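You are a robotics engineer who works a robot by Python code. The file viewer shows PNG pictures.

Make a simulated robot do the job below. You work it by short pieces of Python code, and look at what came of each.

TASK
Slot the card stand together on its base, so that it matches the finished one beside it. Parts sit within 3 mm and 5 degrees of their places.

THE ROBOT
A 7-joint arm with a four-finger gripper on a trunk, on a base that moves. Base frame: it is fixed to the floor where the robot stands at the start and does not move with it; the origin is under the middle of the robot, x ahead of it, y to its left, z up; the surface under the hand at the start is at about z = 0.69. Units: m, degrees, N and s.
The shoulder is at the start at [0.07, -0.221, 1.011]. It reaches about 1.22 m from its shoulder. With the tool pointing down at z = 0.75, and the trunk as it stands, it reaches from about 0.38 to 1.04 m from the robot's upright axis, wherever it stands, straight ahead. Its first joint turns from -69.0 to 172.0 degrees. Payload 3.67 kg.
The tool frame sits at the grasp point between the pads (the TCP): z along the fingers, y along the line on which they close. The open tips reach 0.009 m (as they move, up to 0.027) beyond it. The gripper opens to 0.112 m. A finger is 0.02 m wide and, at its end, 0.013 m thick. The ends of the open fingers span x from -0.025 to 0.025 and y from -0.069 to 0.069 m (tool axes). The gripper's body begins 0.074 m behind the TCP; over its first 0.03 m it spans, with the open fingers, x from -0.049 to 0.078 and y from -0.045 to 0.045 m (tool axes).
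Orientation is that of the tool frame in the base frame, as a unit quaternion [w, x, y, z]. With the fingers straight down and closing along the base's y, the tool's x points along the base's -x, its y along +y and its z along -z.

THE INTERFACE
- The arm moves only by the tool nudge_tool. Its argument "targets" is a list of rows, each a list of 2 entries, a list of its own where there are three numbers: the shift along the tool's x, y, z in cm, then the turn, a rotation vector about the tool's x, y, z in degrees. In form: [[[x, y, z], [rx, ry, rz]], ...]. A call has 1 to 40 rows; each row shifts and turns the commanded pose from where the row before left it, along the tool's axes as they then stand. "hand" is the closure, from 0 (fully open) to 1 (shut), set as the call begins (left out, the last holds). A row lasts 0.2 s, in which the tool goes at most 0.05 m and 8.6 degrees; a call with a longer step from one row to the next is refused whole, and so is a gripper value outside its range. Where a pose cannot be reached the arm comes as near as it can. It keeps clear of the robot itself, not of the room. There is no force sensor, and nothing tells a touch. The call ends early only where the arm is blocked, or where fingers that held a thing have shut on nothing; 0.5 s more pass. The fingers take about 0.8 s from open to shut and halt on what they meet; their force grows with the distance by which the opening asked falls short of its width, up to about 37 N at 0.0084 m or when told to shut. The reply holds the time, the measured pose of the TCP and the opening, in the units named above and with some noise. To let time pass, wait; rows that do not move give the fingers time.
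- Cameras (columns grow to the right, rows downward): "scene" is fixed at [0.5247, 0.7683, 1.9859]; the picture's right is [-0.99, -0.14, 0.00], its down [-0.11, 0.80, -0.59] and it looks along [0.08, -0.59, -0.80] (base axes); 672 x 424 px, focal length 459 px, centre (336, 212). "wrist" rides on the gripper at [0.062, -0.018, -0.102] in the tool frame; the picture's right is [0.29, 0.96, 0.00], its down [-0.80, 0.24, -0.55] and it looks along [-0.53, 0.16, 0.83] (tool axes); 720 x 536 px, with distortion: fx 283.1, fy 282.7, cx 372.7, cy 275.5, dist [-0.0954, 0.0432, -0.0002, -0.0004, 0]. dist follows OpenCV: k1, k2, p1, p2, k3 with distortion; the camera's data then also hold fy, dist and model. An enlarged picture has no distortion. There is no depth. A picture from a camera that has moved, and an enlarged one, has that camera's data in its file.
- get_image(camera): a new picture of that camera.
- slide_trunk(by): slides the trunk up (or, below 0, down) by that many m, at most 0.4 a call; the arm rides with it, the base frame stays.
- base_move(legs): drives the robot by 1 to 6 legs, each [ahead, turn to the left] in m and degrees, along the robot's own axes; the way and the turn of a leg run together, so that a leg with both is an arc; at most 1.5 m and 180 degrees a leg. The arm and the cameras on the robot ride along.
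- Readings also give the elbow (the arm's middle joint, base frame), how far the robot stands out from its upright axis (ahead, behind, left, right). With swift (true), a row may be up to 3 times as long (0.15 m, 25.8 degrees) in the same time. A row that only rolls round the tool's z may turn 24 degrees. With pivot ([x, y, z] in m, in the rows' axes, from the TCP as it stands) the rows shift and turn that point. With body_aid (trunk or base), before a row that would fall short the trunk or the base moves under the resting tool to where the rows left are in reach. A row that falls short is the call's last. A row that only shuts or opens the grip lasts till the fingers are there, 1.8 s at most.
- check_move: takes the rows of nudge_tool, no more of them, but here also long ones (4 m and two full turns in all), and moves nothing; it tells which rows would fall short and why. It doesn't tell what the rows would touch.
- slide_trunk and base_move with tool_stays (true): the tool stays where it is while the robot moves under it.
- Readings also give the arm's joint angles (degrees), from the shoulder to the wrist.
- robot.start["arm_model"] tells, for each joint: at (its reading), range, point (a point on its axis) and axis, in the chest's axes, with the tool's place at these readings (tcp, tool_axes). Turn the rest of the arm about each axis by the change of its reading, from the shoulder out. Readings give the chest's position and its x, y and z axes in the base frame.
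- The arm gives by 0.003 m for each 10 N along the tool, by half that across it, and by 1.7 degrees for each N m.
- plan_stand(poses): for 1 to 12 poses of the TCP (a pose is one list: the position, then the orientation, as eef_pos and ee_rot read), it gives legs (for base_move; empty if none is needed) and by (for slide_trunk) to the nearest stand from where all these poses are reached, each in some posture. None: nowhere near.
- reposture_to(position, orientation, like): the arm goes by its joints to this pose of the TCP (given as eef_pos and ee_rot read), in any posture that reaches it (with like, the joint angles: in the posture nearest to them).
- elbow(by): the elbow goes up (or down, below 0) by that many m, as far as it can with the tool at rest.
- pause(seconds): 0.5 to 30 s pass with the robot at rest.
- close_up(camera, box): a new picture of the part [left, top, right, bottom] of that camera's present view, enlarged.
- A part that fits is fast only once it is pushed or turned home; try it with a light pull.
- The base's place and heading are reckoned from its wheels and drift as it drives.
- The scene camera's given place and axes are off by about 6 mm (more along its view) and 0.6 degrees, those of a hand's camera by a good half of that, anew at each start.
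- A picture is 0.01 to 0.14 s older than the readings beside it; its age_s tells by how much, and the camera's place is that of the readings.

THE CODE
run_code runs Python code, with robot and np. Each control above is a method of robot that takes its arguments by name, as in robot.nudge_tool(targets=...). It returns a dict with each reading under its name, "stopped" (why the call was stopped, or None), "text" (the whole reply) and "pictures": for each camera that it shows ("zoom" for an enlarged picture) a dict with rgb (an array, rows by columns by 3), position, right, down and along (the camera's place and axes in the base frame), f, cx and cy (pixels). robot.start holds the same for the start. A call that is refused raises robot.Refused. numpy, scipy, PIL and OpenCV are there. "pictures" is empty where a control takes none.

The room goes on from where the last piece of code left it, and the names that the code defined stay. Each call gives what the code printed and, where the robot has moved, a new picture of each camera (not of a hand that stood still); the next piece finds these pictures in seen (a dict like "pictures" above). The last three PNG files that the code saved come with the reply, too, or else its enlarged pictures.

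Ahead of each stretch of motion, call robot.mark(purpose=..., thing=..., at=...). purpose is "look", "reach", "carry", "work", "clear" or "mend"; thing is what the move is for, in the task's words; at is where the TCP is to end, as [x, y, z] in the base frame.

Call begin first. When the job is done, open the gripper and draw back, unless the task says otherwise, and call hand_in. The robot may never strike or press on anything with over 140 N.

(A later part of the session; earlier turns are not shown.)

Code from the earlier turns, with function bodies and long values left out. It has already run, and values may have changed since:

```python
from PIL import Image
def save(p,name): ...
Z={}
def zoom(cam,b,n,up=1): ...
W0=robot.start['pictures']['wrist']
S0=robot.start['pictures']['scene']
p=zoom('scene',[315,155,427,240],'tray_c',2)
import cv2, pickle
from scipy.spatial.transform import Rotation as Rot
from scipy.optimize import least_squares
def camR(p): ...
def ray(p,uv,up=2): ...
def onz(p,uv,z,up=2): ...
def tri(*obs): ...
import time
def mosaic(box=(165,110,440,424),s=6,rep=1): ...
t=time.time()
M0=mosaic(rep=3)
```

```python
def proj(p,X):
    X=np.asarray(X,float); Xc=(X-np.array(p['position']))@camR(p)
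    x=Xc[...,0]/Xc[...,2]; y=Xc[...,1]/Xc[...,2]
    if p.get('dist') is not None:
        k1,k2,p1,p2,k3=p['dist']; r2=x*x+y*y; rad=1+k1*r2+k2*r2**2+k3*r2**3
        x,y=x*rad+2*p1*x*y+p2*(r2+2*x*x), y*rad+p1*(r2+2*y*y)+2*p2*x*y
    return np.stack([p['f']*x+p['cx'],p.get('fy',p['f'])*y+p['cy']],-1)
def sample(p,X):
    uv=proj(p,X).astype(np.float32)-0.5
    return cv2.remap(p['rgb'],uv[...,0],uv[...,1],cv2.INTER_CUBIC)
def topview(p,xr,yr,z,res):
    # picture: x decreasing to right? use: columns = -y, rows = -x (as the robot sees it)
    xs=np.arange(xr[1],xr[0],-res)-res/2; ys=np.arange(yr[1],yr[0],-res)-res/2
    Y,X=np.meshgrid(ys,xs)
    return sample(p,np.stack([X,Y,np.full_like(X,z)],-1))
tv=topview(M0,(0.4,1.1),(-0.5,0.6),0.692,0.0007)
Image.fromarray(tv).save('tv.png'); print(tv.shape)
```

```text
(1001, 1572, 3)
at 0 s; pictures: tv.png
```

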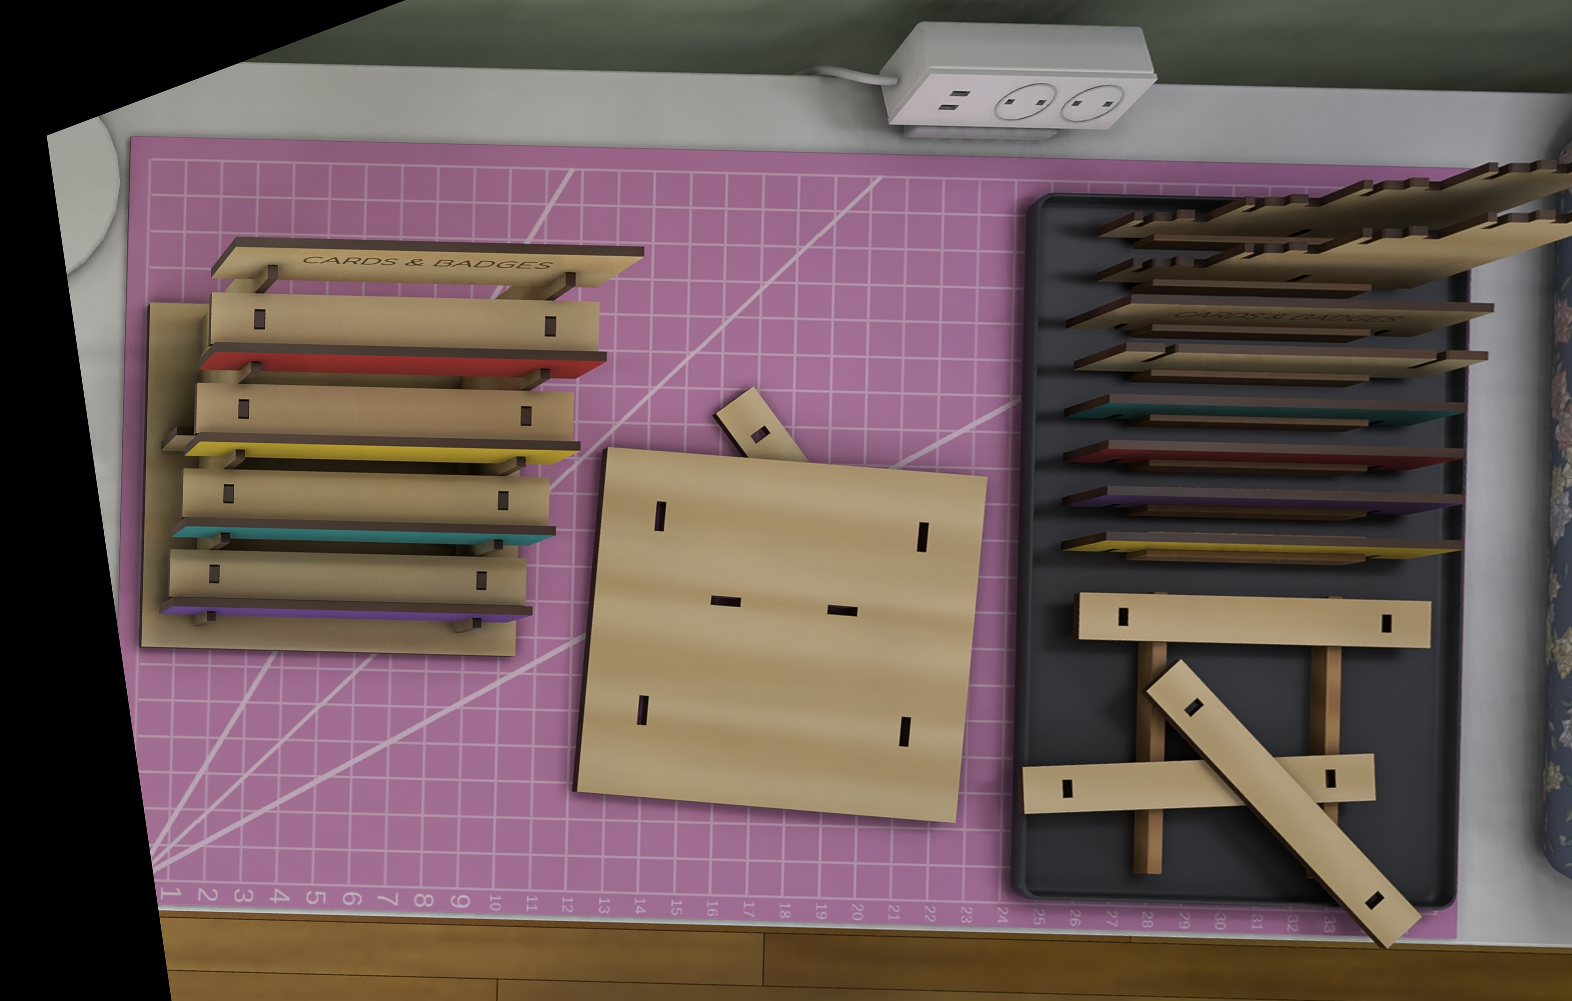

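```python
G=0.0254
def mkcam(p,Rm,pos):
    q=dict(p); q.update(position=np.array(pos),right=Rm[:,0],down=Rm[:,1],along=Rm[:,2]); return q
def Rz(a): return Rot.from_euler('z',a,degrees=True).as_matrix()
def tomat(p,mat):  # mat=(x,y,z,yaw)
    R=Rz(mat[3]); return mkcam(p,R.T@camR(p),R.T@(np.array(p['position'])-np.array(mat[:3])))
def find_grid(pm,search=0.004,res=0.00025,half=0.008,thr=0.7):
    # pm: camera in mat frame
    out=[]
    n=int(round(half/res)); ns=int(round(search/res))
    t=(np.arange(-n,n+1))*res
    g=np.exp(-0.5*(t/0.0009)**2); T=np.maximum(g[:,None],g[None,:]).astype(np.float32)
    tt=np.arange(-n-ns,n+ns+1)*res
    A,B=np.meshgrid(tt,tt,indexing='ij')
    H,Wd=pm['rgb'].shape[:2]
    for i in range(1,20):
        for j in range(1,36):
            c=np.array([i*G,-j*G,0])
            dc=(c-pm['position'])@camR(pm)
            if dc[2]<0.02 or np.hypot(dc[0],dc[1])/dc[2]>1.7: continue
            X=np.stack([c[0]+A,c[1]+B,0*A],-1)
            uv=proj(pm,X[::len(tt)-1,::len(tt)-1]).reshape(-1,2)
            if uv.min()<2 or uv[:,0].max()>Wd-2 or uv[:,1].max()>H-2: continue
            im=sample(pm,X).astype(np.float32)
            pink=(im[...,0]>im[...,1]*1.03)&(im[...,2]>im[...,1]*1.0)&(im[...,0]>70)
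            if pink.mean()<0.99: continue
            r=cv2.matchTemplate(im[...,1].copy(),T,cv2.TM_CCOEFF_NORMED)
            a,b=np.unravel_index(r.argmax(),r.shape)
            if r[a,b]<thr or min(a,b)==0 or max(a,b)==2*ns: continue
            da=0.5*(r[a-1,b]-r[a+1,b])/(r[a-1,b]-2*r[a,b]+r[a+1,b]); db=0.5*(r[a,b-1]-r[a,b+1])/(r[a,b-1]-2*r[a,b]+r[a,b+1])
            Xf=c+np.array([(a+da-ns)*res,(b+db-ns)*res,0])
            out.append((c,proj(pm,Xf),r[a,b]))
    return np.array([o[0] for o in out]),np.array([o[1] for o in out])
def pnp(pm,X,uv):
    R0=camR(pm);P0=np.array(pm['position'])
    def mk(x): return mkcam(pm,R0@Rot.from_rotvec(x[:3]).as_matrix(),P0+x[3:])
    s=least_squares(lambda x:(proj(mk(x),X)-uv).ravel(),np.zeros(6),loss='soft_l1',f_scale=0.3,x_scale=0.001)
    return mk(s.x),s.fun.reshape(-1,2)
yaw=-1.35
c=np.array([0.9887,0.4936,0.692])-Rz(yaw)@np.array([20*G,0,0])
mat0=np.r_[c,yaw]; print(mat0)
pm=tomat(M0,mat0)
for it in range(3):
    X,uv=find_grid(pm,search=0.006 if it==0 else 0.002)
    pm,e=pnp(pm,X,uv); print(len(X),np.median(abs(e),0),e.std(0),pm['position'])
SM=pm
Rrel=camR(M0)@camR(SM).T
print('mat->base by nominal scene',Rot.from_matrix(Rrel).as_rotvec(degrees=True),M0['position']-Rrel@SM['position'])
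```

```text
[ 0.4808  0.5056  0.692  -1.35  ]
128 [0.3018 0.2535] [0.465  0.2936] [0.0321 0.2636 1.2983]
142 [0.3372 0.2465] [0.4743 0.3034] [0.0328 0.2635 1.2986]
142 [0.3347 0.2456] [0.4743 0.3035] [0.0328 0.2635 1.2986]
mat->base by nominal scene [ 0.0419  0.0888 -1.4253] [0.4834 0.5066 0.6872]
at 0 s; pictures: none, as the robot has not moved
```

```python
def wmosaic(box,s=3,F=None):
    x0,y0,x1,y1=box
    bw,bh=720/s,536/s
    nx=max(1,int(np.ceil((x1-x0-bw)/(bw*0.92)))+1); ny=max(1,int(np.ceil((y1-y0-bh)/(bh*0.92)))+1)
    ps=[]
    for xa in np.linspace(x0,max(x0,x1-bw),nx):
        for ya in np.linspace(y0,max(y0,y1-bh),ny):
            xa_=float(np.clip(xa,0,720-bw)); ya_=float(np.clip(ya,0,536-bh))
            ps.append(robot.close_up(camera='wrist',box=[xa_,ya_,min(720,xa_+bw),min(536,ya_+bh)]))
    rs=ps; ps=[r['pictures']['zoom'] for r in rs]
    F=F or 283.1*s
    lo=np.min([[-p['cx']/p['f'],-p['cy']/p['f']] for p in ps],0); hi=np.max([[(720-p['cx'])/p['f'],(540-p['cy'])/p['f']] for p in ps],0)
    CX,CY=-lo*F; Wd,Hd=((hi-lo)*F).astype(int)
    acc=np.zeros((Hd,Wd,3),np.float32); wt=np.zeros((Hd,Wd),np.float32)
    for p in ps:
        k_=F/p['f']
        M=np.array([[k_,0,CX-0.5-k_*(p['cx']-0.5)],[0,k_,CY-0.5-k_*(p['cy']-0.5)]])
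        acc+=cv2.warpAffine(p['rgb'].astype(np.float32),M,(Wd,Hd),flags=cv2.INTER_LINEAR)
        wt+=cv2.warpAffine(np.ones(p['rgb'].shape[:2],np.float32),M,(Wd,Hd),flags=cv2.INTER_LINEAR)
    q=dict(p); q.update(rgb=np.clip(acc/np.maximum(wt,1e-6)[...,None],0,255).astype(np.uint8),f=F,cx=CX,cy=CY)
    for k in ('position','right','down','along'): q[k]=np.mean([p[k] for p in ps],0)
    q['raw']=[{k:v for k,v in r.items() if k not in('pictures',)} for r in rs]
    return q
WA=wmosaic((480,60,720,420),s=4)
print(WA['raw'][0],WA['raw'][1],WA['rgb'].shape)
save(WA,'WA.png')
mat=np.array([0.4834,0.5066,0.690,-1.425])
pm=tomat(WA,mat)
for it in range(3):
    X,uv=find_grid(pm,search=0.008 if it==0 else 0.002,half=0.006)
    print(len(X))
    pm,e=pnp(pm,X,uv); print(len(X),np.median(abs(e),0),e.std(0),pm['position'])
WAM=pm
Rrel=camR(WA)@camR(WAM).T
print('mat->base by nominal wrist',Rot.from_matrix(Rrel).as_rotvec(degrees=True),WA['position']-Rrel@WAM['position'], WA['position']-Rz(-1.425)@WAM['position'])
```

```text
{'stopped': None, 'text': '3.71 times; it has an f, cx and cy of its own', '3.71 times; it has an f, cx and cy of its own': ''} {'stopped': None, 'text': '3.70 times; it has an f, cx and cy of its own', '3.70 times; it has an f, cx and cy of its own': ''} (1531, 1015, 3)
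0
Traceback (most recent call last):
  File "code9", line 33, in <module>
    pm,e=pnp(pm,X,uv); print(len(X),np.median(abs(e),0),e.std(0),pm['position'])
         ~~~^^^^^^^^^
  File "code8", line 38, in pnp
    s=least_squares(lambda x:(proj(mk(x),X)-uv).ravel(),np.zeros(6),loss='soft_l1',f_scale=0.3,x_scale=0.001)
  File "code8", line 38, in <lambda>
    s=least_squares(lambda x:(proj(mk(x),X)-uv).ravel(),np.zeros(6),loss='soft_l1',f_scale=0.3,x_scale=0.001)
                              ~~~~^^^^^^^^^
  File "code7", line 3, in proj
    X=np.asarray(X,float); Xc=(X-np.array(p['position']))@camR(p)
                               ~^~~~~~~~~~~~~~~~~~~~~~~~
ValueError: operands could not be broadcast together with shapes (0,) (3,)
at 0 s; pictures: WA.png
```

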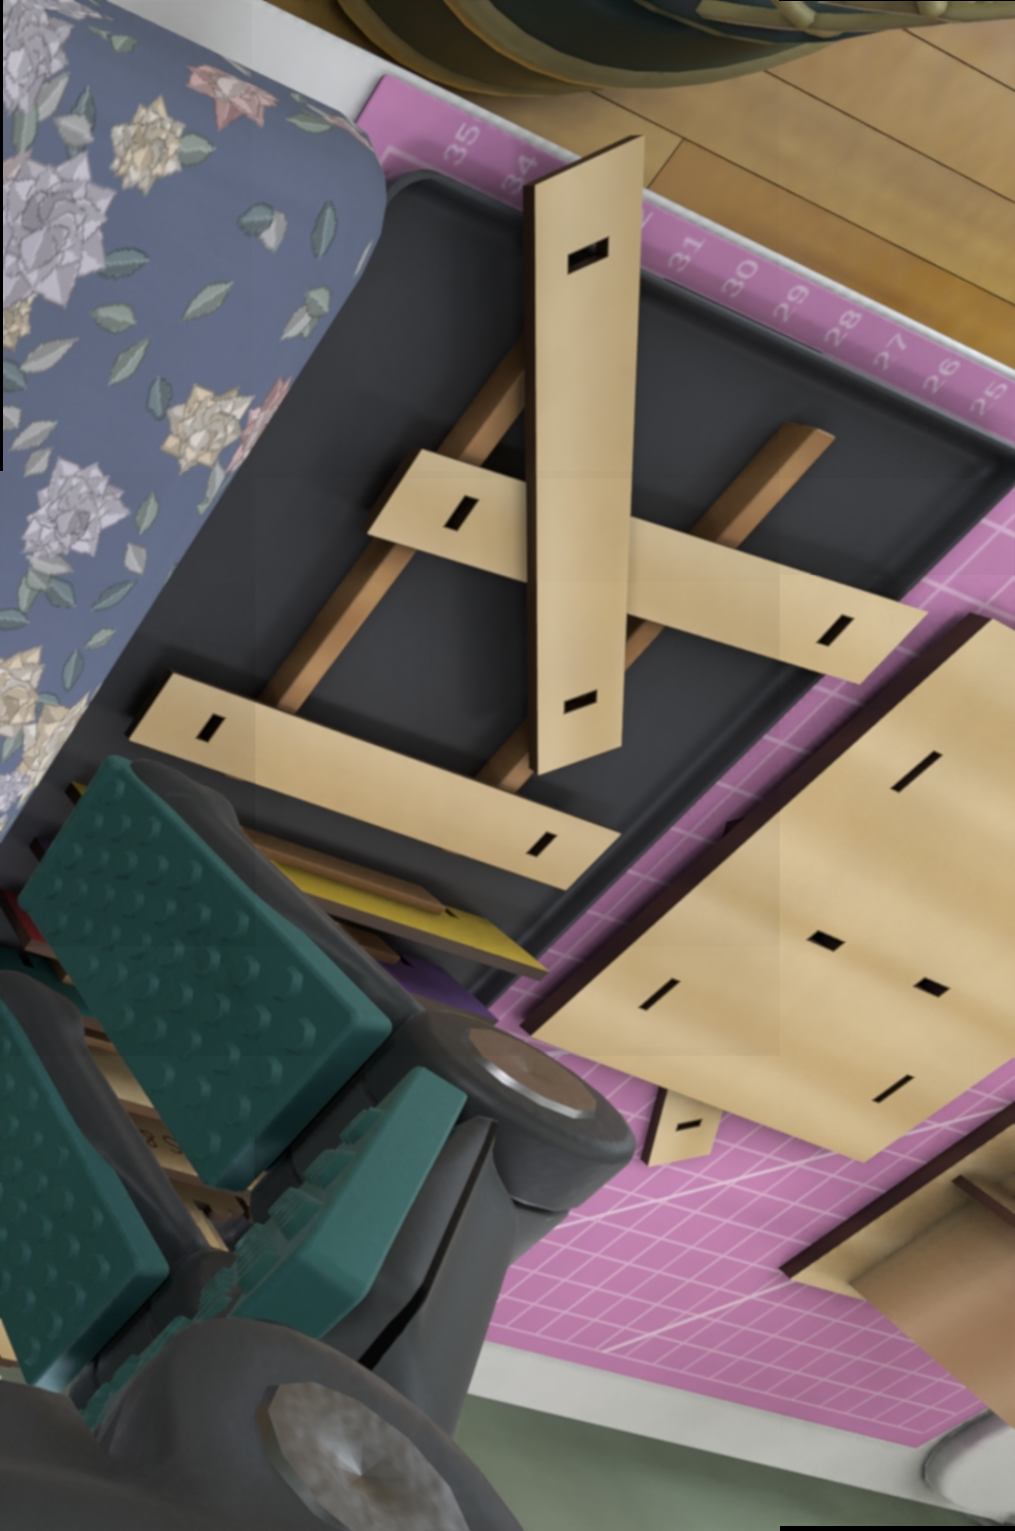

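```python
def combine(ps,F):
    lo=np.min([[-p['cx']/p['f'],-p['cy']/p['f']] for p in ps],0); hi=np.max([[(p['rgb'].shape[1]-p['cx'])/p['f'],(p['rgb'].shape[0]-p['cy'])/p['f']] for p in ps],0)
    CX,CY=-lo*F; Wd,Hd=((hi-lo)*F).astype(int)
    acc=np.zeros((Hd,Wd,3),np.float32); wt=np.zeros((Hd,Wd),np.float32)
    for p in ps:
        k_=F/p['f']; w=p['f']**4/F**4
        M=np.array([[k_,0,CX-0.5-k_*(p['cx']-0.5)],[0,k_,CY-0.5-k_*(p['cy']-0.5)]])
        acc+=w*cv2.warpAffine(p['rgb'].astype(np.float32),M,(Wd,Hd),flags=cv2.INTER_LINEAR)
        wt+=w*cv2.warpAffine(np.ones(p['rgb'].shape[:2],np.float32),M,(Wd,Hd),flags=cv2.INTER_LINEAR)
    q=dict(p); q.update(rgb=np.clip(acc/np.maximum(wt,1e-6)[...,None],0,255).astype(np.uint8),f=F,cx=CX,cy=CY)
    for k in ('position','right','down','along'): q[k]=np.mean([p[k] for p in ps],0)
    return q
WA2=combine([Z['w_tray'],Z['w_base'],WA],1100)
a=topview(tomat(WA2,mat),(-0.03,0.55),(-0.95,0.03),0,0.0007); b=topview(SM,(-0.03,0.55),(-0.95,0.03),0,0.0007)
Image.fromarray(np.vstack([a,b])).save('tv.png')
for i in range(3):
    r=robot.get_image(camera='wrist'); print(r['text'],r['pictures']['wrist']['position'],r['pictures']['wrist']['along'])
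```

```text
taken [ 0.5388 -0.6633  1.167 ] [ 0.5313  0.1588 -0.8322]
taken [ 0.5388 -0.6633  1.167 ] [ 0.5313  0.1588 -0.8322]
taken [ 0.5388 -0.6633  1.167 ] [ 0.5313  0.1588 -0.8322]
at 0 s; pictures: tv.png
```

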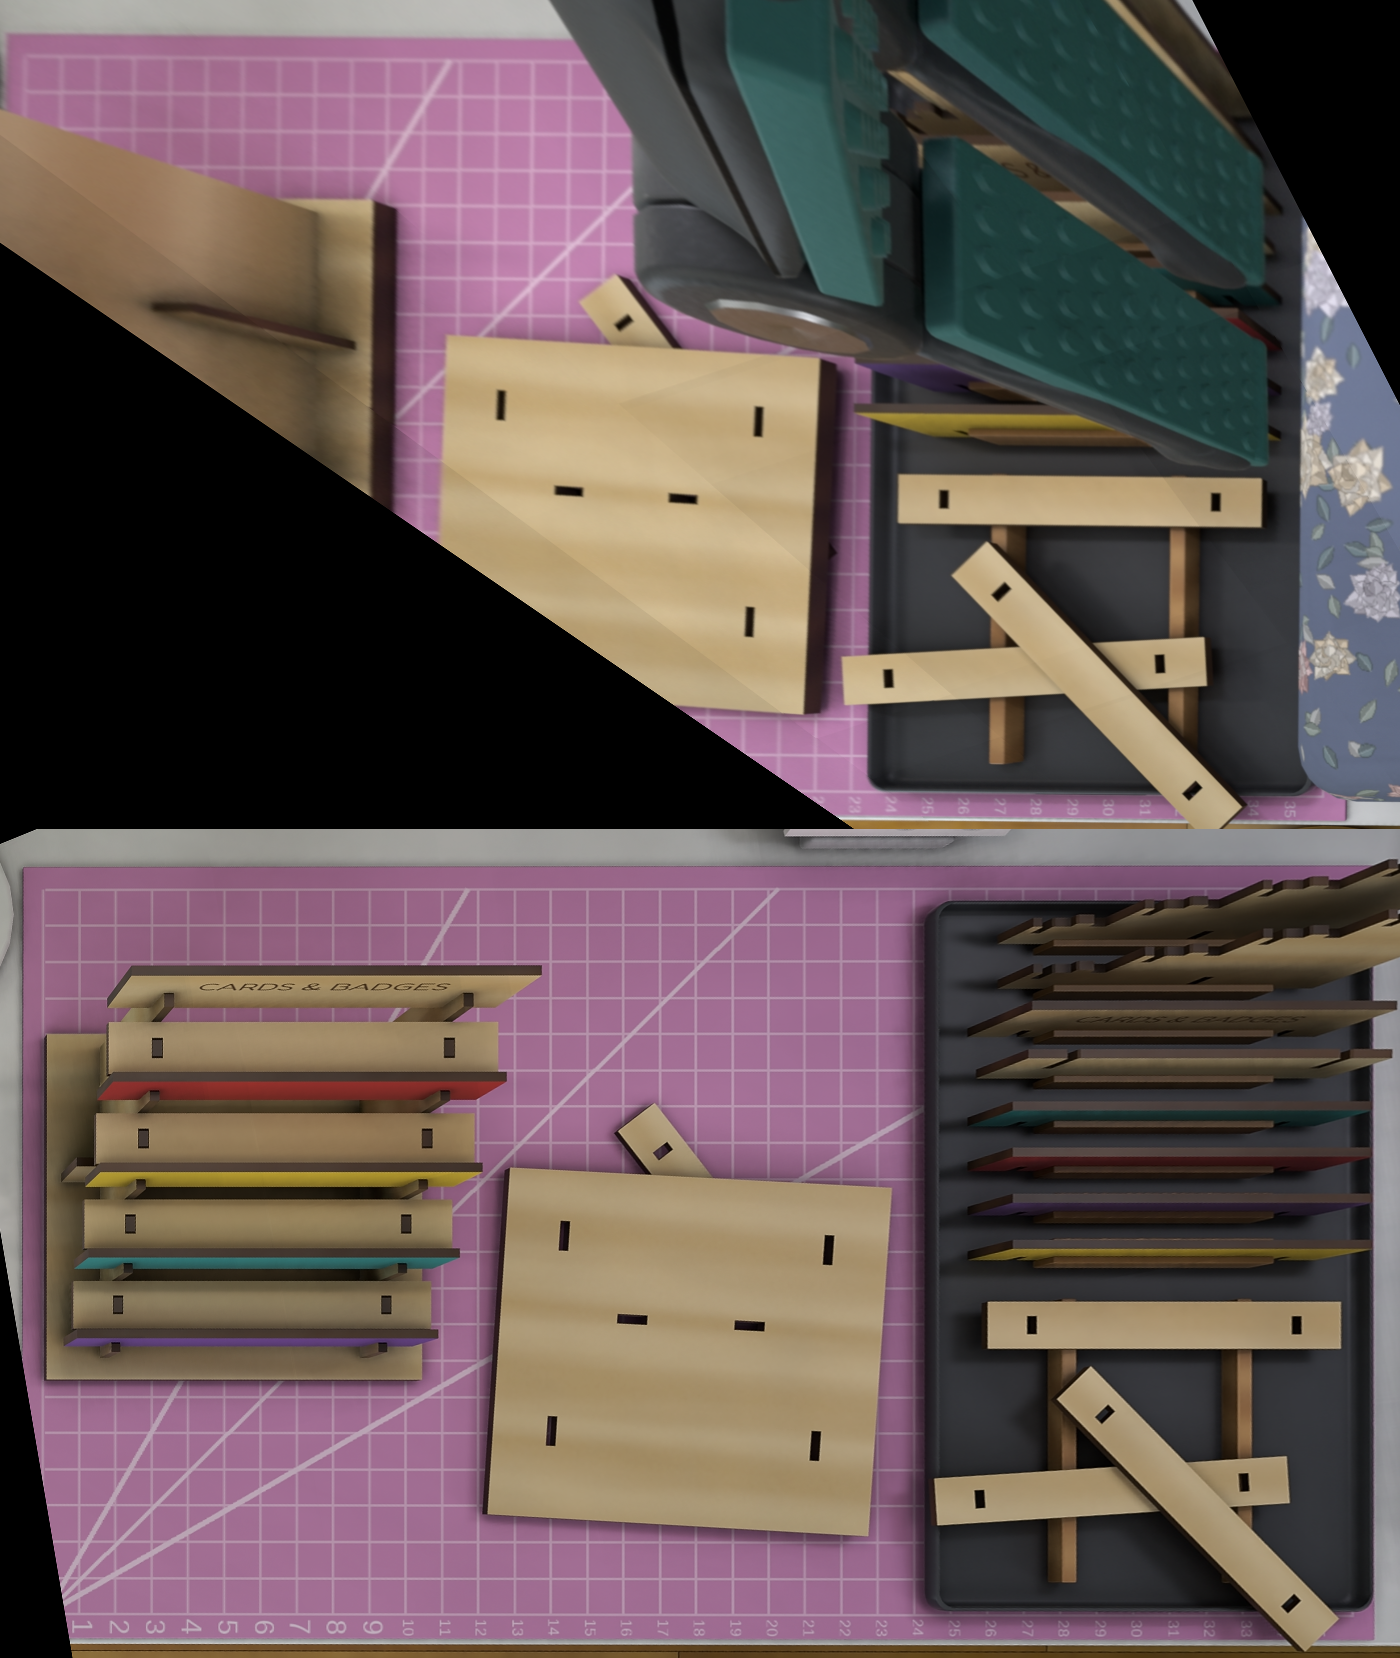

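```python
def tv2m(c,r): return np.array([0.55-0.0007*r,0.03-0.0007*c,0])
pm=tomat(WA2,mat)
prs=[((8,33),(24,38)),((890,806),(918,799)),((1108,808),(1136,799)),((1346,820),(1373,810)),((451,61),(469,60))]
Xm=np.array([tv2m(*b) for a,b in prs]); uvm=proj(pm,np.array([tv2m(*a) for a,b in prs]))
pm,e=pnp(pm,Xm,uvm); print(e,pm['position'])
# patch matching against scene's rectified view
def patchmatch(pm,ref,cs,half=0.009,search=0.003,res=0.00025):
    n=int(half/res);ns=int(search/res); out=[]
    for c in cs:
        t=np.arange(-n,n+1)*res;A,B=np.meshgrid(t,t,indexing='ij'); T=sample(ref,np.stack([c[0]+A,c[1]+B,0*A+c[2]],-1)).astype(np.float32)[...,1].copy()
        t=np.arange(-n-ns,n+ns+1)*res;A,B=np.meshgrid(t,t,indexing='ij'); I=sample(pm,np.stack([c[0]+A,c[1]+B,0*A+c[2]],-1)).astype(np.float32)[...,1].copy()
        r=cv2.matchTemplate(I,T,cv2.TM_CCOEFF_NORMED); a,b=np.unravel_index(r.argmax(),r.shape)
        if r[a,b]<0.7 or min(a,b)==0 or max(a,b)==2*ns: continue
        da=0.5*(r[a-1,b]-r[a+1,b])/(r[a-1,b]-2*r[a,b]+r[a+1,b]); db=0.5*(r[a,b-1]-r[a,b+1])/(r[a,b-1]-2*r[a,b]+r[a,b+1])
        out.append((c,proj(pm,c+np.array([(a+da-ns)*res,(b+db-ns)*res,0]))))
    return np.array([o[0] for o in out]),np.array([o[1] for o in out])
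cs=[np.array([-0.009,-n*G-0.003,0]) for n in range(23,32)]
for it in range(3):
    X,uv=find_grid(pm,search=0.003,half=0.007,thr=0.55)
    X2,uv2=patchmatch(pm,SM,cs,half=0.0065)
    print(len(X),len(X2))
    pm,e=pnp(pm,np.vstack([X,X2,Xm[3:4]]),np.vstack([uv,uv2,uvm[3:4]])); print(np.median(abs(e),0),e.std(0),pm['position'])
WAM=pm
Rrel=camR(WA)@camR(WAM).T
print('mat->base by nominal wrist',Rot.from_matrix(Rrel).as_rotvec(degrees=True),WA['position']-Rrel@WAM['position'], WA['position']-Rz(-1.425)@WAM['position'])
def as_(p,ref): return mkcam(p,camR(ref),ref['position'])
for n,a,b in [('s1h1',(390,160),(374,794)),('s1h2',(307,547),(759,928)),('s2h1',(667,270),(665,543)),('s2h2',(635,677),(1100,680)),('s3h1',(904,232),(813,244)),('s3h2',(502,458),(804,763))]:
    print(n,tri((as_(Z['tray_c'],SM),a),(as_(Z['w_tray'],WAM),b)))
for n,a,b in [('b1',(681,74),(897,465)),('b2',(1159,171),(1196,206)),('b3',(831,269),(1090,403)),('b4',(758,529),(1213,457)),('b5',(504,655),(1169,575)),('s4',(345,395),(931,616)),('corner',(293,760),(1135,660))]:
    print(n,tri((as_(Z['base_a'],SM),a),(as_(Z['w_base'],WAM),b)))
```

```text
[[ 2.5022 -0.5462]
 [ 0.0465  1.0918]
 [-1.2707  0.1354]
 [ 0.2306 -3.3851]
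 [-0.2298  0.1221]] [ 0.0921 -1.184   0.4745]
70 9
[0.2362 0.2234] [0.4672 0.7222] [ 0.0952 -1.1861  0.4771]
71 9
[0.2281 0.2238] [0.4697 0.6907] [ 0.0953 -1.1862  0.4771]
71 9
[0.2352 0.2202] [0.4689 0.6946] [ 0.0953 -1.1862  0.4771]
mat->base by nominal wrist [-0.0106  0.0225 -2.1178] [0.4872 0.5255 0.6897] [0.4731 0.5249 0.6899]
s1h1 (array([ 0.1994, -0.8556,  0.0251]), [np.float64(0.0), np.float64(0.0)])
s1h2 (array([ 0.1992, -0.6747,  0.0243]), [np.float64(0.3), np.float64(0.3)])
s2h1 (array([ 0.0916, -0.82  ,  0.0248]), [np.float64(0.1), np.float64(0.1)])
s2h2 (array([ 0.0799, -0.639 ,  0.0241]), [np.float64(0.2), np.float64(0.2)])
s3h1 (array([ 0.0088, -0.847 ,  0.031 ]), [np.float64(0.2), np.float64(0.2)])
s3h2 (array([ 0.1377, -0.7199,  0.0305]), [np.float64(0.1), np.float64(0.1)])
b1 (array([ 0.2523, -0.5397,  0.0166]), [np.float64(0.3), np.float64(0.3)])
b2 (array([ 0.1168, -0.5321,  0.0142]), [np.float64(0.3), np.float64(0.3)])
b3 (array([ 0.2002, -0.4862,  0.0144]), [np.float64(0.2), np.float64(0.2)])
b4 (array([ 0.2048, -0.4059,  0.0129]), [np.float64(0.3), np.float64(0.3)])
b5 (array([ 0.2627, -0.3588,  0.0131]), [np.float64(0.3), np.float64(0.3)])
s4 (array([ 0.323 , -0.4309,  0.0057]), [np.float64(0.3), np.float64(0.3)])
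corner (array([ 0.3097, -0.321 ,  0.0127]), [np.float64(0.1), np.float64(0.1)])
at 0 s; pictures: none, as the robot has not moved
```

```python
def smosaic(box,s):
    x0,y0,x1,y1=box; bw,bh=672/s,424/s
    nx=max(1,int(np.ceil((x1-x0-bw)/(bw*0.96)))+1); ny=max(1,int(np.ceil((y1-y0-bh)/(bh*0.96)))+1)
    ps=[]
    for xa in np.linspace(x0,max(x0,x1-bw),nx):
        for ya in np.linspace(y0,max(y0,y1-bh),ny):
            xa_=float(np.clip(xa,0,672-bw)); ya_=float(np.clip(ya,0,424-bh))
            ps.append(robot.close_up(camera='scene',box=[xa_,ya_,min(672,xa_+bw),min(424,ya_+bh)])['pictures']['zoom'])
    return combine(ps,459.2*s)
SA=smosaic((0,0,672,424),2.8); save(SA,'SA.png'); print(SA['f'],SA['cx'],SA['cy'])
p=zoom('wrist',[520,380,720,536],'w_wall',1)
p=zoom('wrist',[230,200,500,420],'w_wall2',1)
```

```text
1285.76 940.7707326178255 593.5815336755328
w_wall {'f': 914.8, 'cx': -468.4, 'cy': -350.2, 'rgb': (540, 720, 3)}
w_wall2 {'f': 669.4, 'cx': 379.1, 'cy': 183.5, 'rgb': (540, 720, 3)}
at 0 s; pictures: SA.png, w_wall.png, w_wall2.png
```

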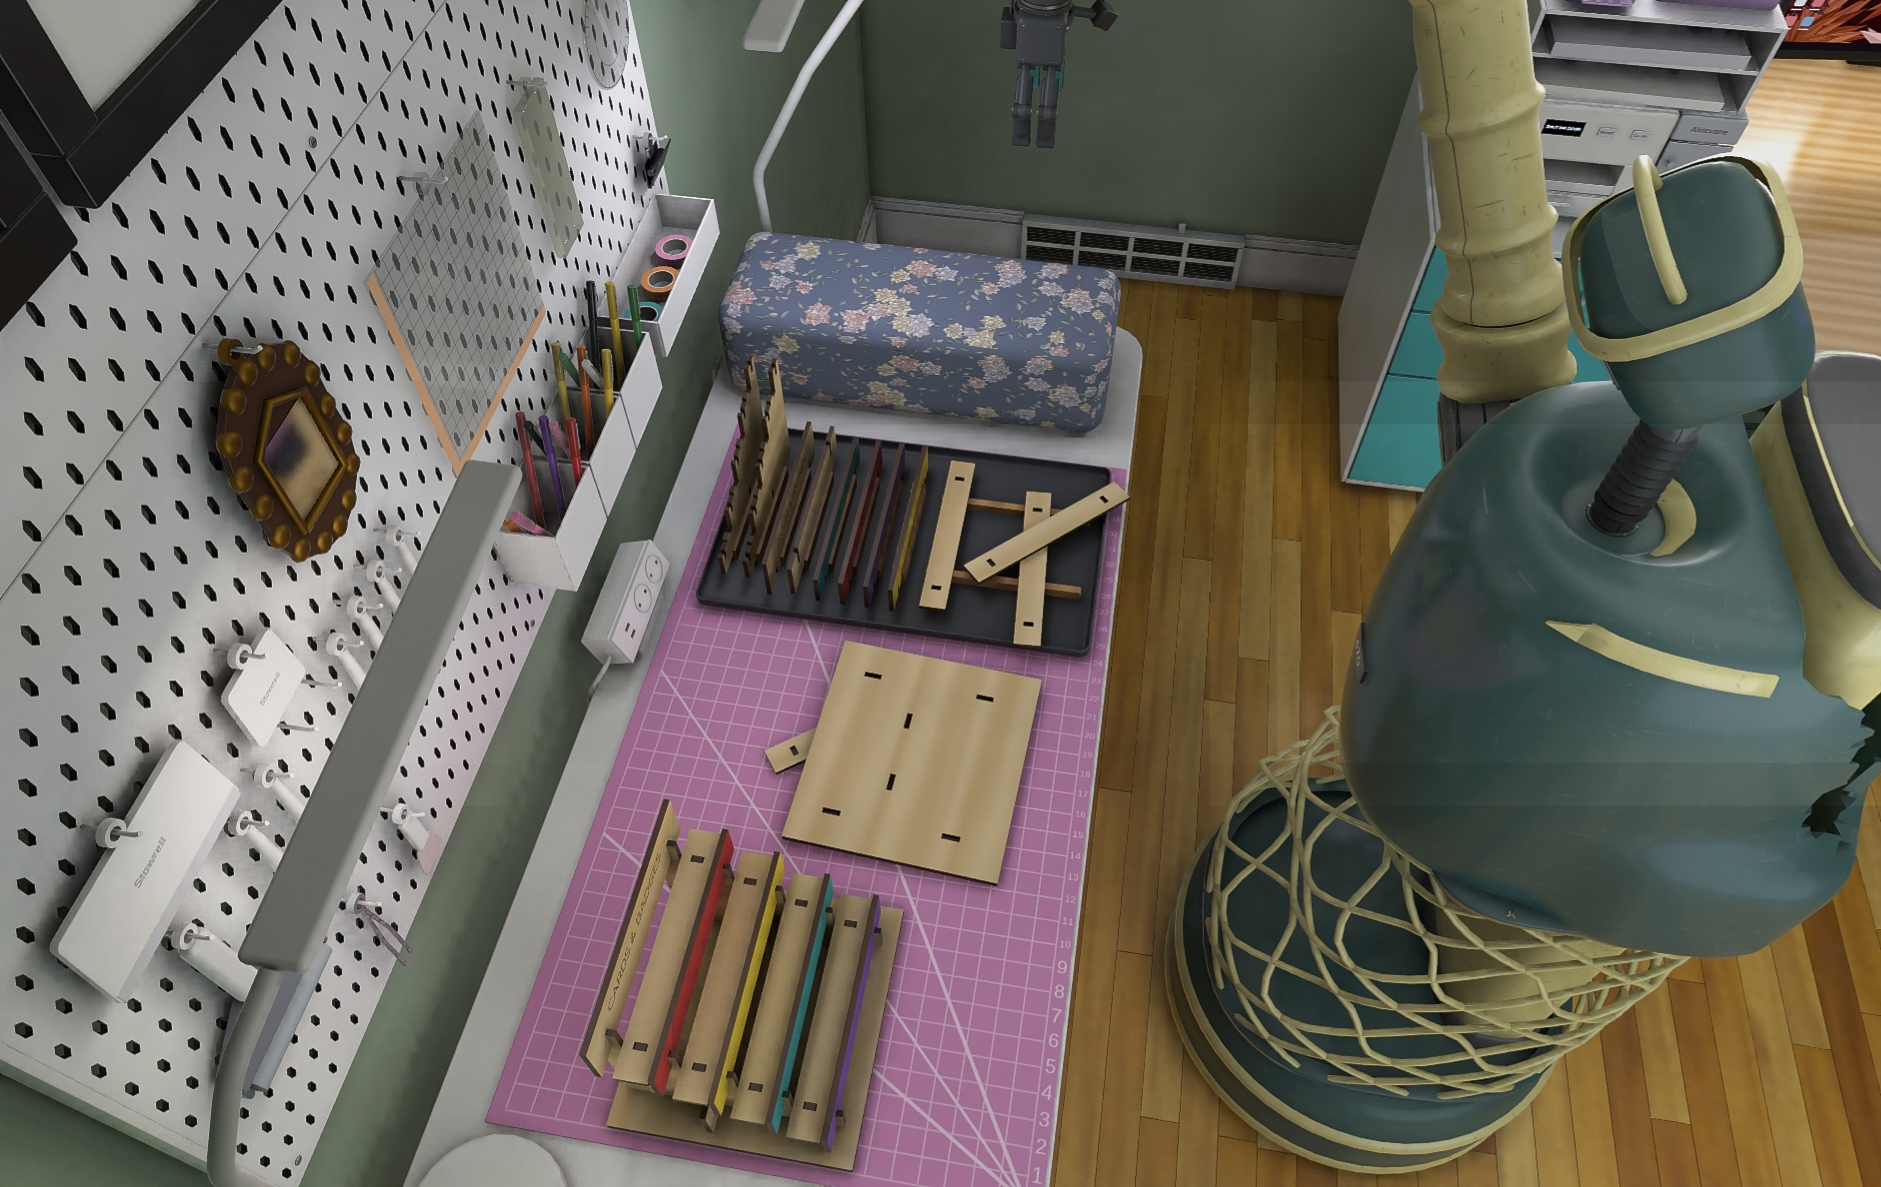

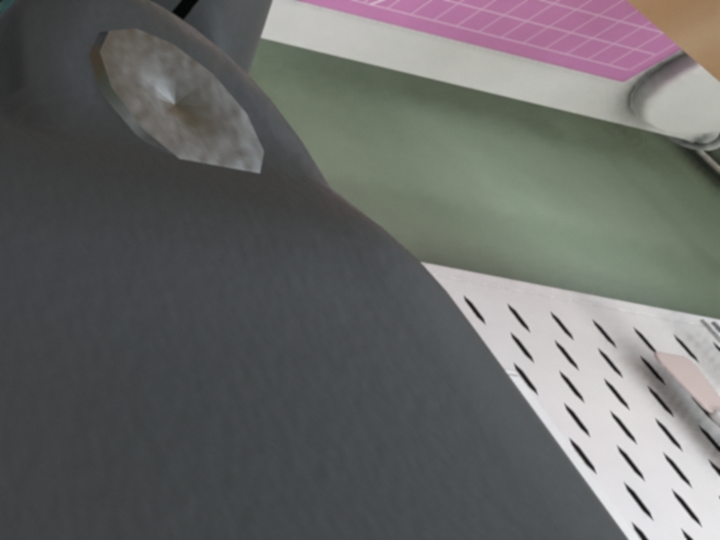

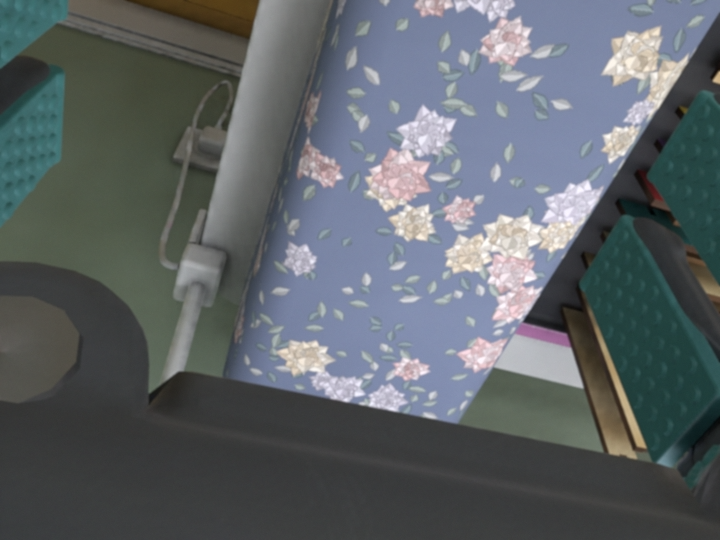

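```python
p=zoom('scene',[220,0,400,113.5],'lamp2',2)
SAm=as_(SA,SM)
def onx(p,uv,x,up=1):
    o,d=ray(p,uv,up); return o+d*(x-o[0])/d[0]
def ony(p,uv,y,up=1):
    o,d=ray(p,uv,up); return o+d*(y-o[1])/d[1]
print('table back',onz(SAm,(405,1180),0,1),onz(SAm,(700,420),0,1))
print('clamp',onz(as_(Z['w_wall2'],WAM),(200,270),0.02,1))
# pegboard bottom edge: scene (305,1180),(555,595); wrist w_wall (425,263),(720,320)
for x in (0.56,0.58,0.6):
    print(x,onx(SAm,(305,1180),x),onx(SAm,(555,595),x),onx(as_(Z['w_wall'],WAM),(425,263),x),onx(as_(Z['w_wall'],WAM),(720,320),x))
for z in (0.3,0.4,0.5,0.6,0.7):
    a,b=onz(SAm,(745,42),z,1),onz(SAm,(783,48),z,1); print('head2',z,a,b,np.linalg.norm(a-b))
for z in (0.3,0.4,0.5,0.6,0.7):
    a,b,c=onz(SAm,(468,461),z,1),onz(SAm,(518,466),z,1),onz(SAm,(300,960),z,1); print('head1',z,a,b,c,np.linalg.norm(a-b))
print('lampbase',onz(SAm,(500,1135),0.02,1),onz(as_(Z['w_wall'],WAM),(695,150),0.02,1))
for uv in [(767,232),(758,180),(765,160),(810,70),(858,0)]: print(ony(SAm,uv,-1.29))
```

```text
lamp2 {'f': 1714.5, 'cx': 433.1, 'cy': 791.5, 'rgb': (424, 672, 3)}
table back [0.5773 0.0758 0.    ] [ 0.5777 -0.9256  0.    ]
clamp [ 0.5244 -1.2102  0.02  ]
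0.56 [0.56   0.1213 0.2242] [ 0.56   -0.4486  0.2293] [ 0.56   -0.3778  0.1868] [ 0.56   -0.0934  0.1867]
0.58 [0.58   0.1159 0.1835] [ 0.58   -0.4756  0.1888] [ 0.58   -0.3431  0.1743] [ 0.58   -0.0464  0.1742]
0.6 [0.6    0.1105 0.1427] [ 0.6    -0.5026  0.1482] [ 0.6    -0.3083  0.1618] [0.6    0.0006 0.1617]
head2 0.3 [ 0.5942 -1.3777  0.3   ] [ 0.5374 -1.3716  0.3   ] 0.05714070866401326
head2 0.4 [ 0.538  -1.2134  0.4   ] [ 0.4869 -1.2079  0.4   ] 0.051418512047751844
head2 0.5 [ 0.4818 -1.049   0.5   ] [ 0.4363 -1.0441  0.5   ] 0.045696315431490414
head2 0.6 [ 0.4256 -0.8847  0.6   ] [ 0.3858 -0.8804  0.6   ] 0.03997411881522911
head2 0.7 [ 0.3693 -0.7203  0.7   ] [ 0.3353 -0.7166  0.7   ] 0.03425192219896772
head1 0.3 [ 0.6749 -0.5531  0.3   ] [ 0.6208 -0.5551  0.3   ] [ 0.6016 -0.0211  0.3   ] 0.05422603668761205
head1 0.4 [ 0.6106 -0.4714  0.4   ] [ 0.5619 -0.4732  0.4   ] [0.5446 0.0074 0.4   ] 0.0487957217527442
head1 0.5 [ 0.5463 -0.3896  0.5   ] [ 0.503  -0.3912  0.5   ] [0.4876 0.0359 0.5   ] 0.043365406817876456
head1 0.6 [ 0.482  -0.3078  0.6   ] [ 0.4441 -0.3092  0.6   ] [0.4307 0.0644 0.6   ] 0.037935091883008705
head1 0.7 [ 0.4177 -0.226   0.7   ] [ 0.3852 -0.2272  0.7   ] [0.3737 0.0929 0.7   ] 0.03250477694814097
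lampbase [0.4968 0.0264 0.02  ] [0.5658 0.1337 0.02  ]
[ 0.5691 -1.29    0.0424]
[ 0.5722 -1.29    0.1356]
[ 0.5575 -1.29    0.1714]
[ 0.4776 -1.29    0.3214]
[ 0.4055 -1.29    0.426 ]
at 0 s; pictures: lamp2.png
```

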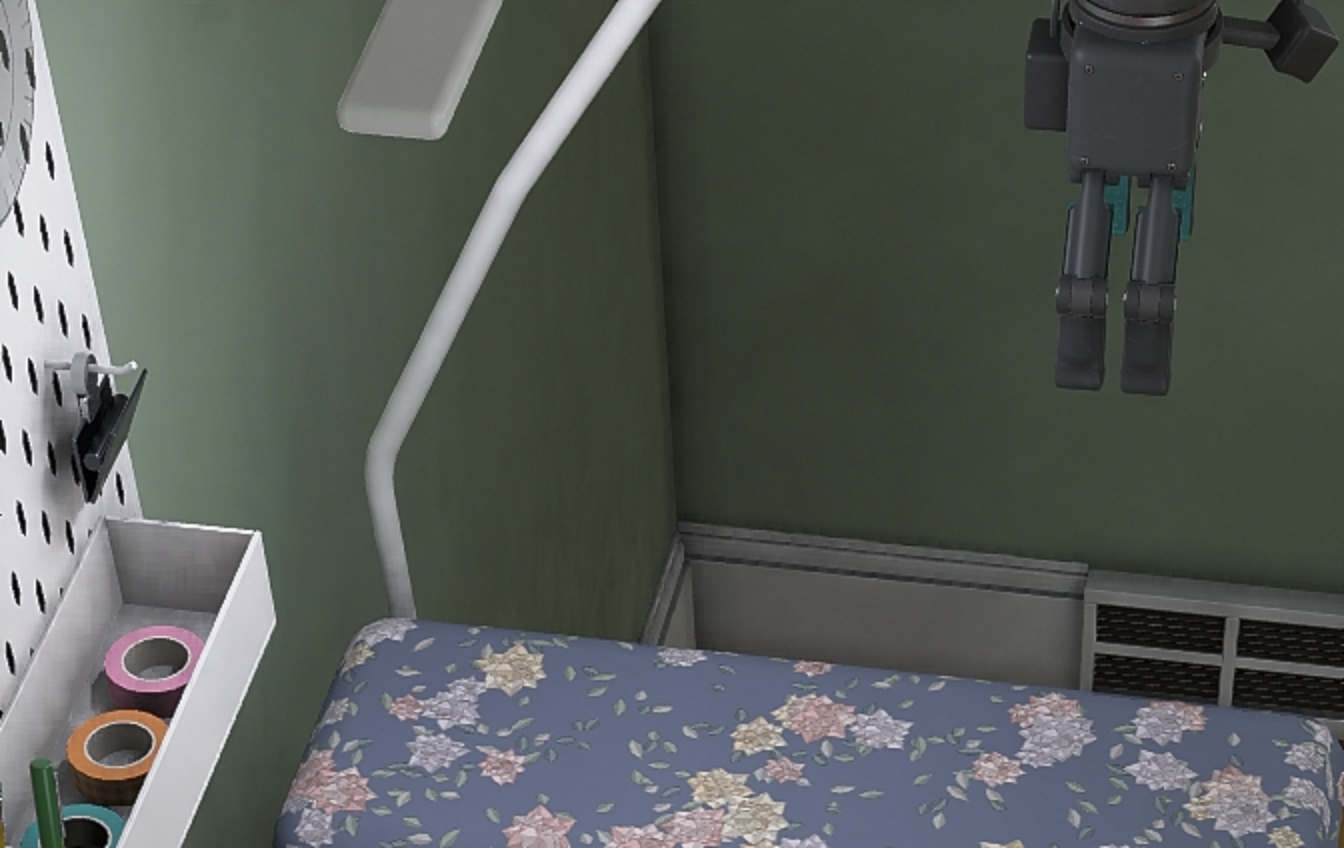

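```python
from PIL import ImageDraw
def crop(p,box,k,name,tick=20,pts=None,segs=None):
    x0,y0,x1,y1=[int(b) for b in box]
    im=Image.fromarray(p['rgb']).crop((x0,y0,x1,y1)).resize((int((x1-x0)*k),int((y1-y0)*k)),Image.BICUBIC)
    d=ImageDraw.Draw(im)
    if tick:
        for x in range(-(-x0//tick)*tick,x1,tick):
            d.line([((x-x0)*k,0),((x-x0)*k,8)],fill='white'); d.text(((x-x0)*k+2,8),str(x),fill='white')
        for y in range(-(-y0//tick)*tick,y1,tick):
            d.line([(0,(y-y0)*k),(8,(y-y0)*k)],fill='white'); d.text((10,(y-y0)*k-4),str(y),fill='white')
    if pts is not None:
        for col,P in pts:
            for u,v in P:
                d.point(((u-x0)*k,(v-y0)*k),fill=col)
    if name: im.save(name)
    return im
def planeview(p,O,a,b,ar,br,res,name=None,tick=0.01,gain=1):
    A=np.arange(ar[0],ar[1],res)+res/2; B=np.arange(br[1],br[0],-res)-res/2
    AA,BB=np.meshgrid(A,B)
    X=np.array(O,float)+AA[...,None]*np.array(a,float)+BB[...,None]*np.array(b,float)
    im=Image.fromarray(np.clip(sample(p,X)*float(gain),0,255).astype(np.uint8)); d=ImageDraw.Draw(im)
    if tick:
        for t in np.arange(np.ceil(ar[0]/tick)*tick,ar[1],tick):
            c=(t-ar[0])/res; d.line([(c,0),(c,8)],fill='white'); d.text((c+2,8),'%d'%round(t*1000),fill='white')
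            for s in np.arange(np.ceil(br[0]/tick)*tick,br[1],tick):
                r=(br[1]-s)/res; d.line([(c-1,r),(c+1,r)],fill='cyan'); d.line([(c,r-1),(c,r+1)],fill='cyan')
        for t in np.arange(np.ceil(br[0]/tick)*tick,br[1],tick):
            r=(br[1]-t)/res; d.line([(0,r),(8,r)],fill='white'); d.text((10,r-4),'%d'%round(t*1000),fill='white')
    if name: im.save(name)
    return im
for uv in [(566,569),(617,576),(664,610),(714,610),(768,625),(820,632),(872,639),(926,646)]: print(onz(SM,uv,0.003,1))
print('model base',[onz(SM,uv,0.009,1) for uv in [(311,1750),(836,1846),(946,1289)]])
planeview(SM,[0.4285,0,0],[0,-1,0],[0,0,1],(0.62,0.92),(-0.01,0.23),0.00025,'side.png',gain=1.5)
crop(SM,(530,400,960,670),3.2,'c1.png')
crop(SM,(540,80,1020,420),3,'c2.png')
```

```text
[ 0.4691 -0.6679  0.003 ]
[ 0.4379 -0.6678  0.003 ]
[ 0.4044 -0.6481  0.003 ]
[ 0.3756 -0.653   0.003 ]
[ 0.3419 -0.6476  0.003 ]
[ 0.311  -0.6477  0.003 ]
[ 0.2801 -0.6478  0.003 ]
[ 0.2482 -0.6481  0.003 ]
model base [array([ 0.4032, -0.0017,  0.009 ]), array([ 0.1639, -0.0016,  0.009 ]), array([ 0.1638, -0.2618,  0.009 ])]
at 0 s; pictures: side.png, c1.png, c2.png
```

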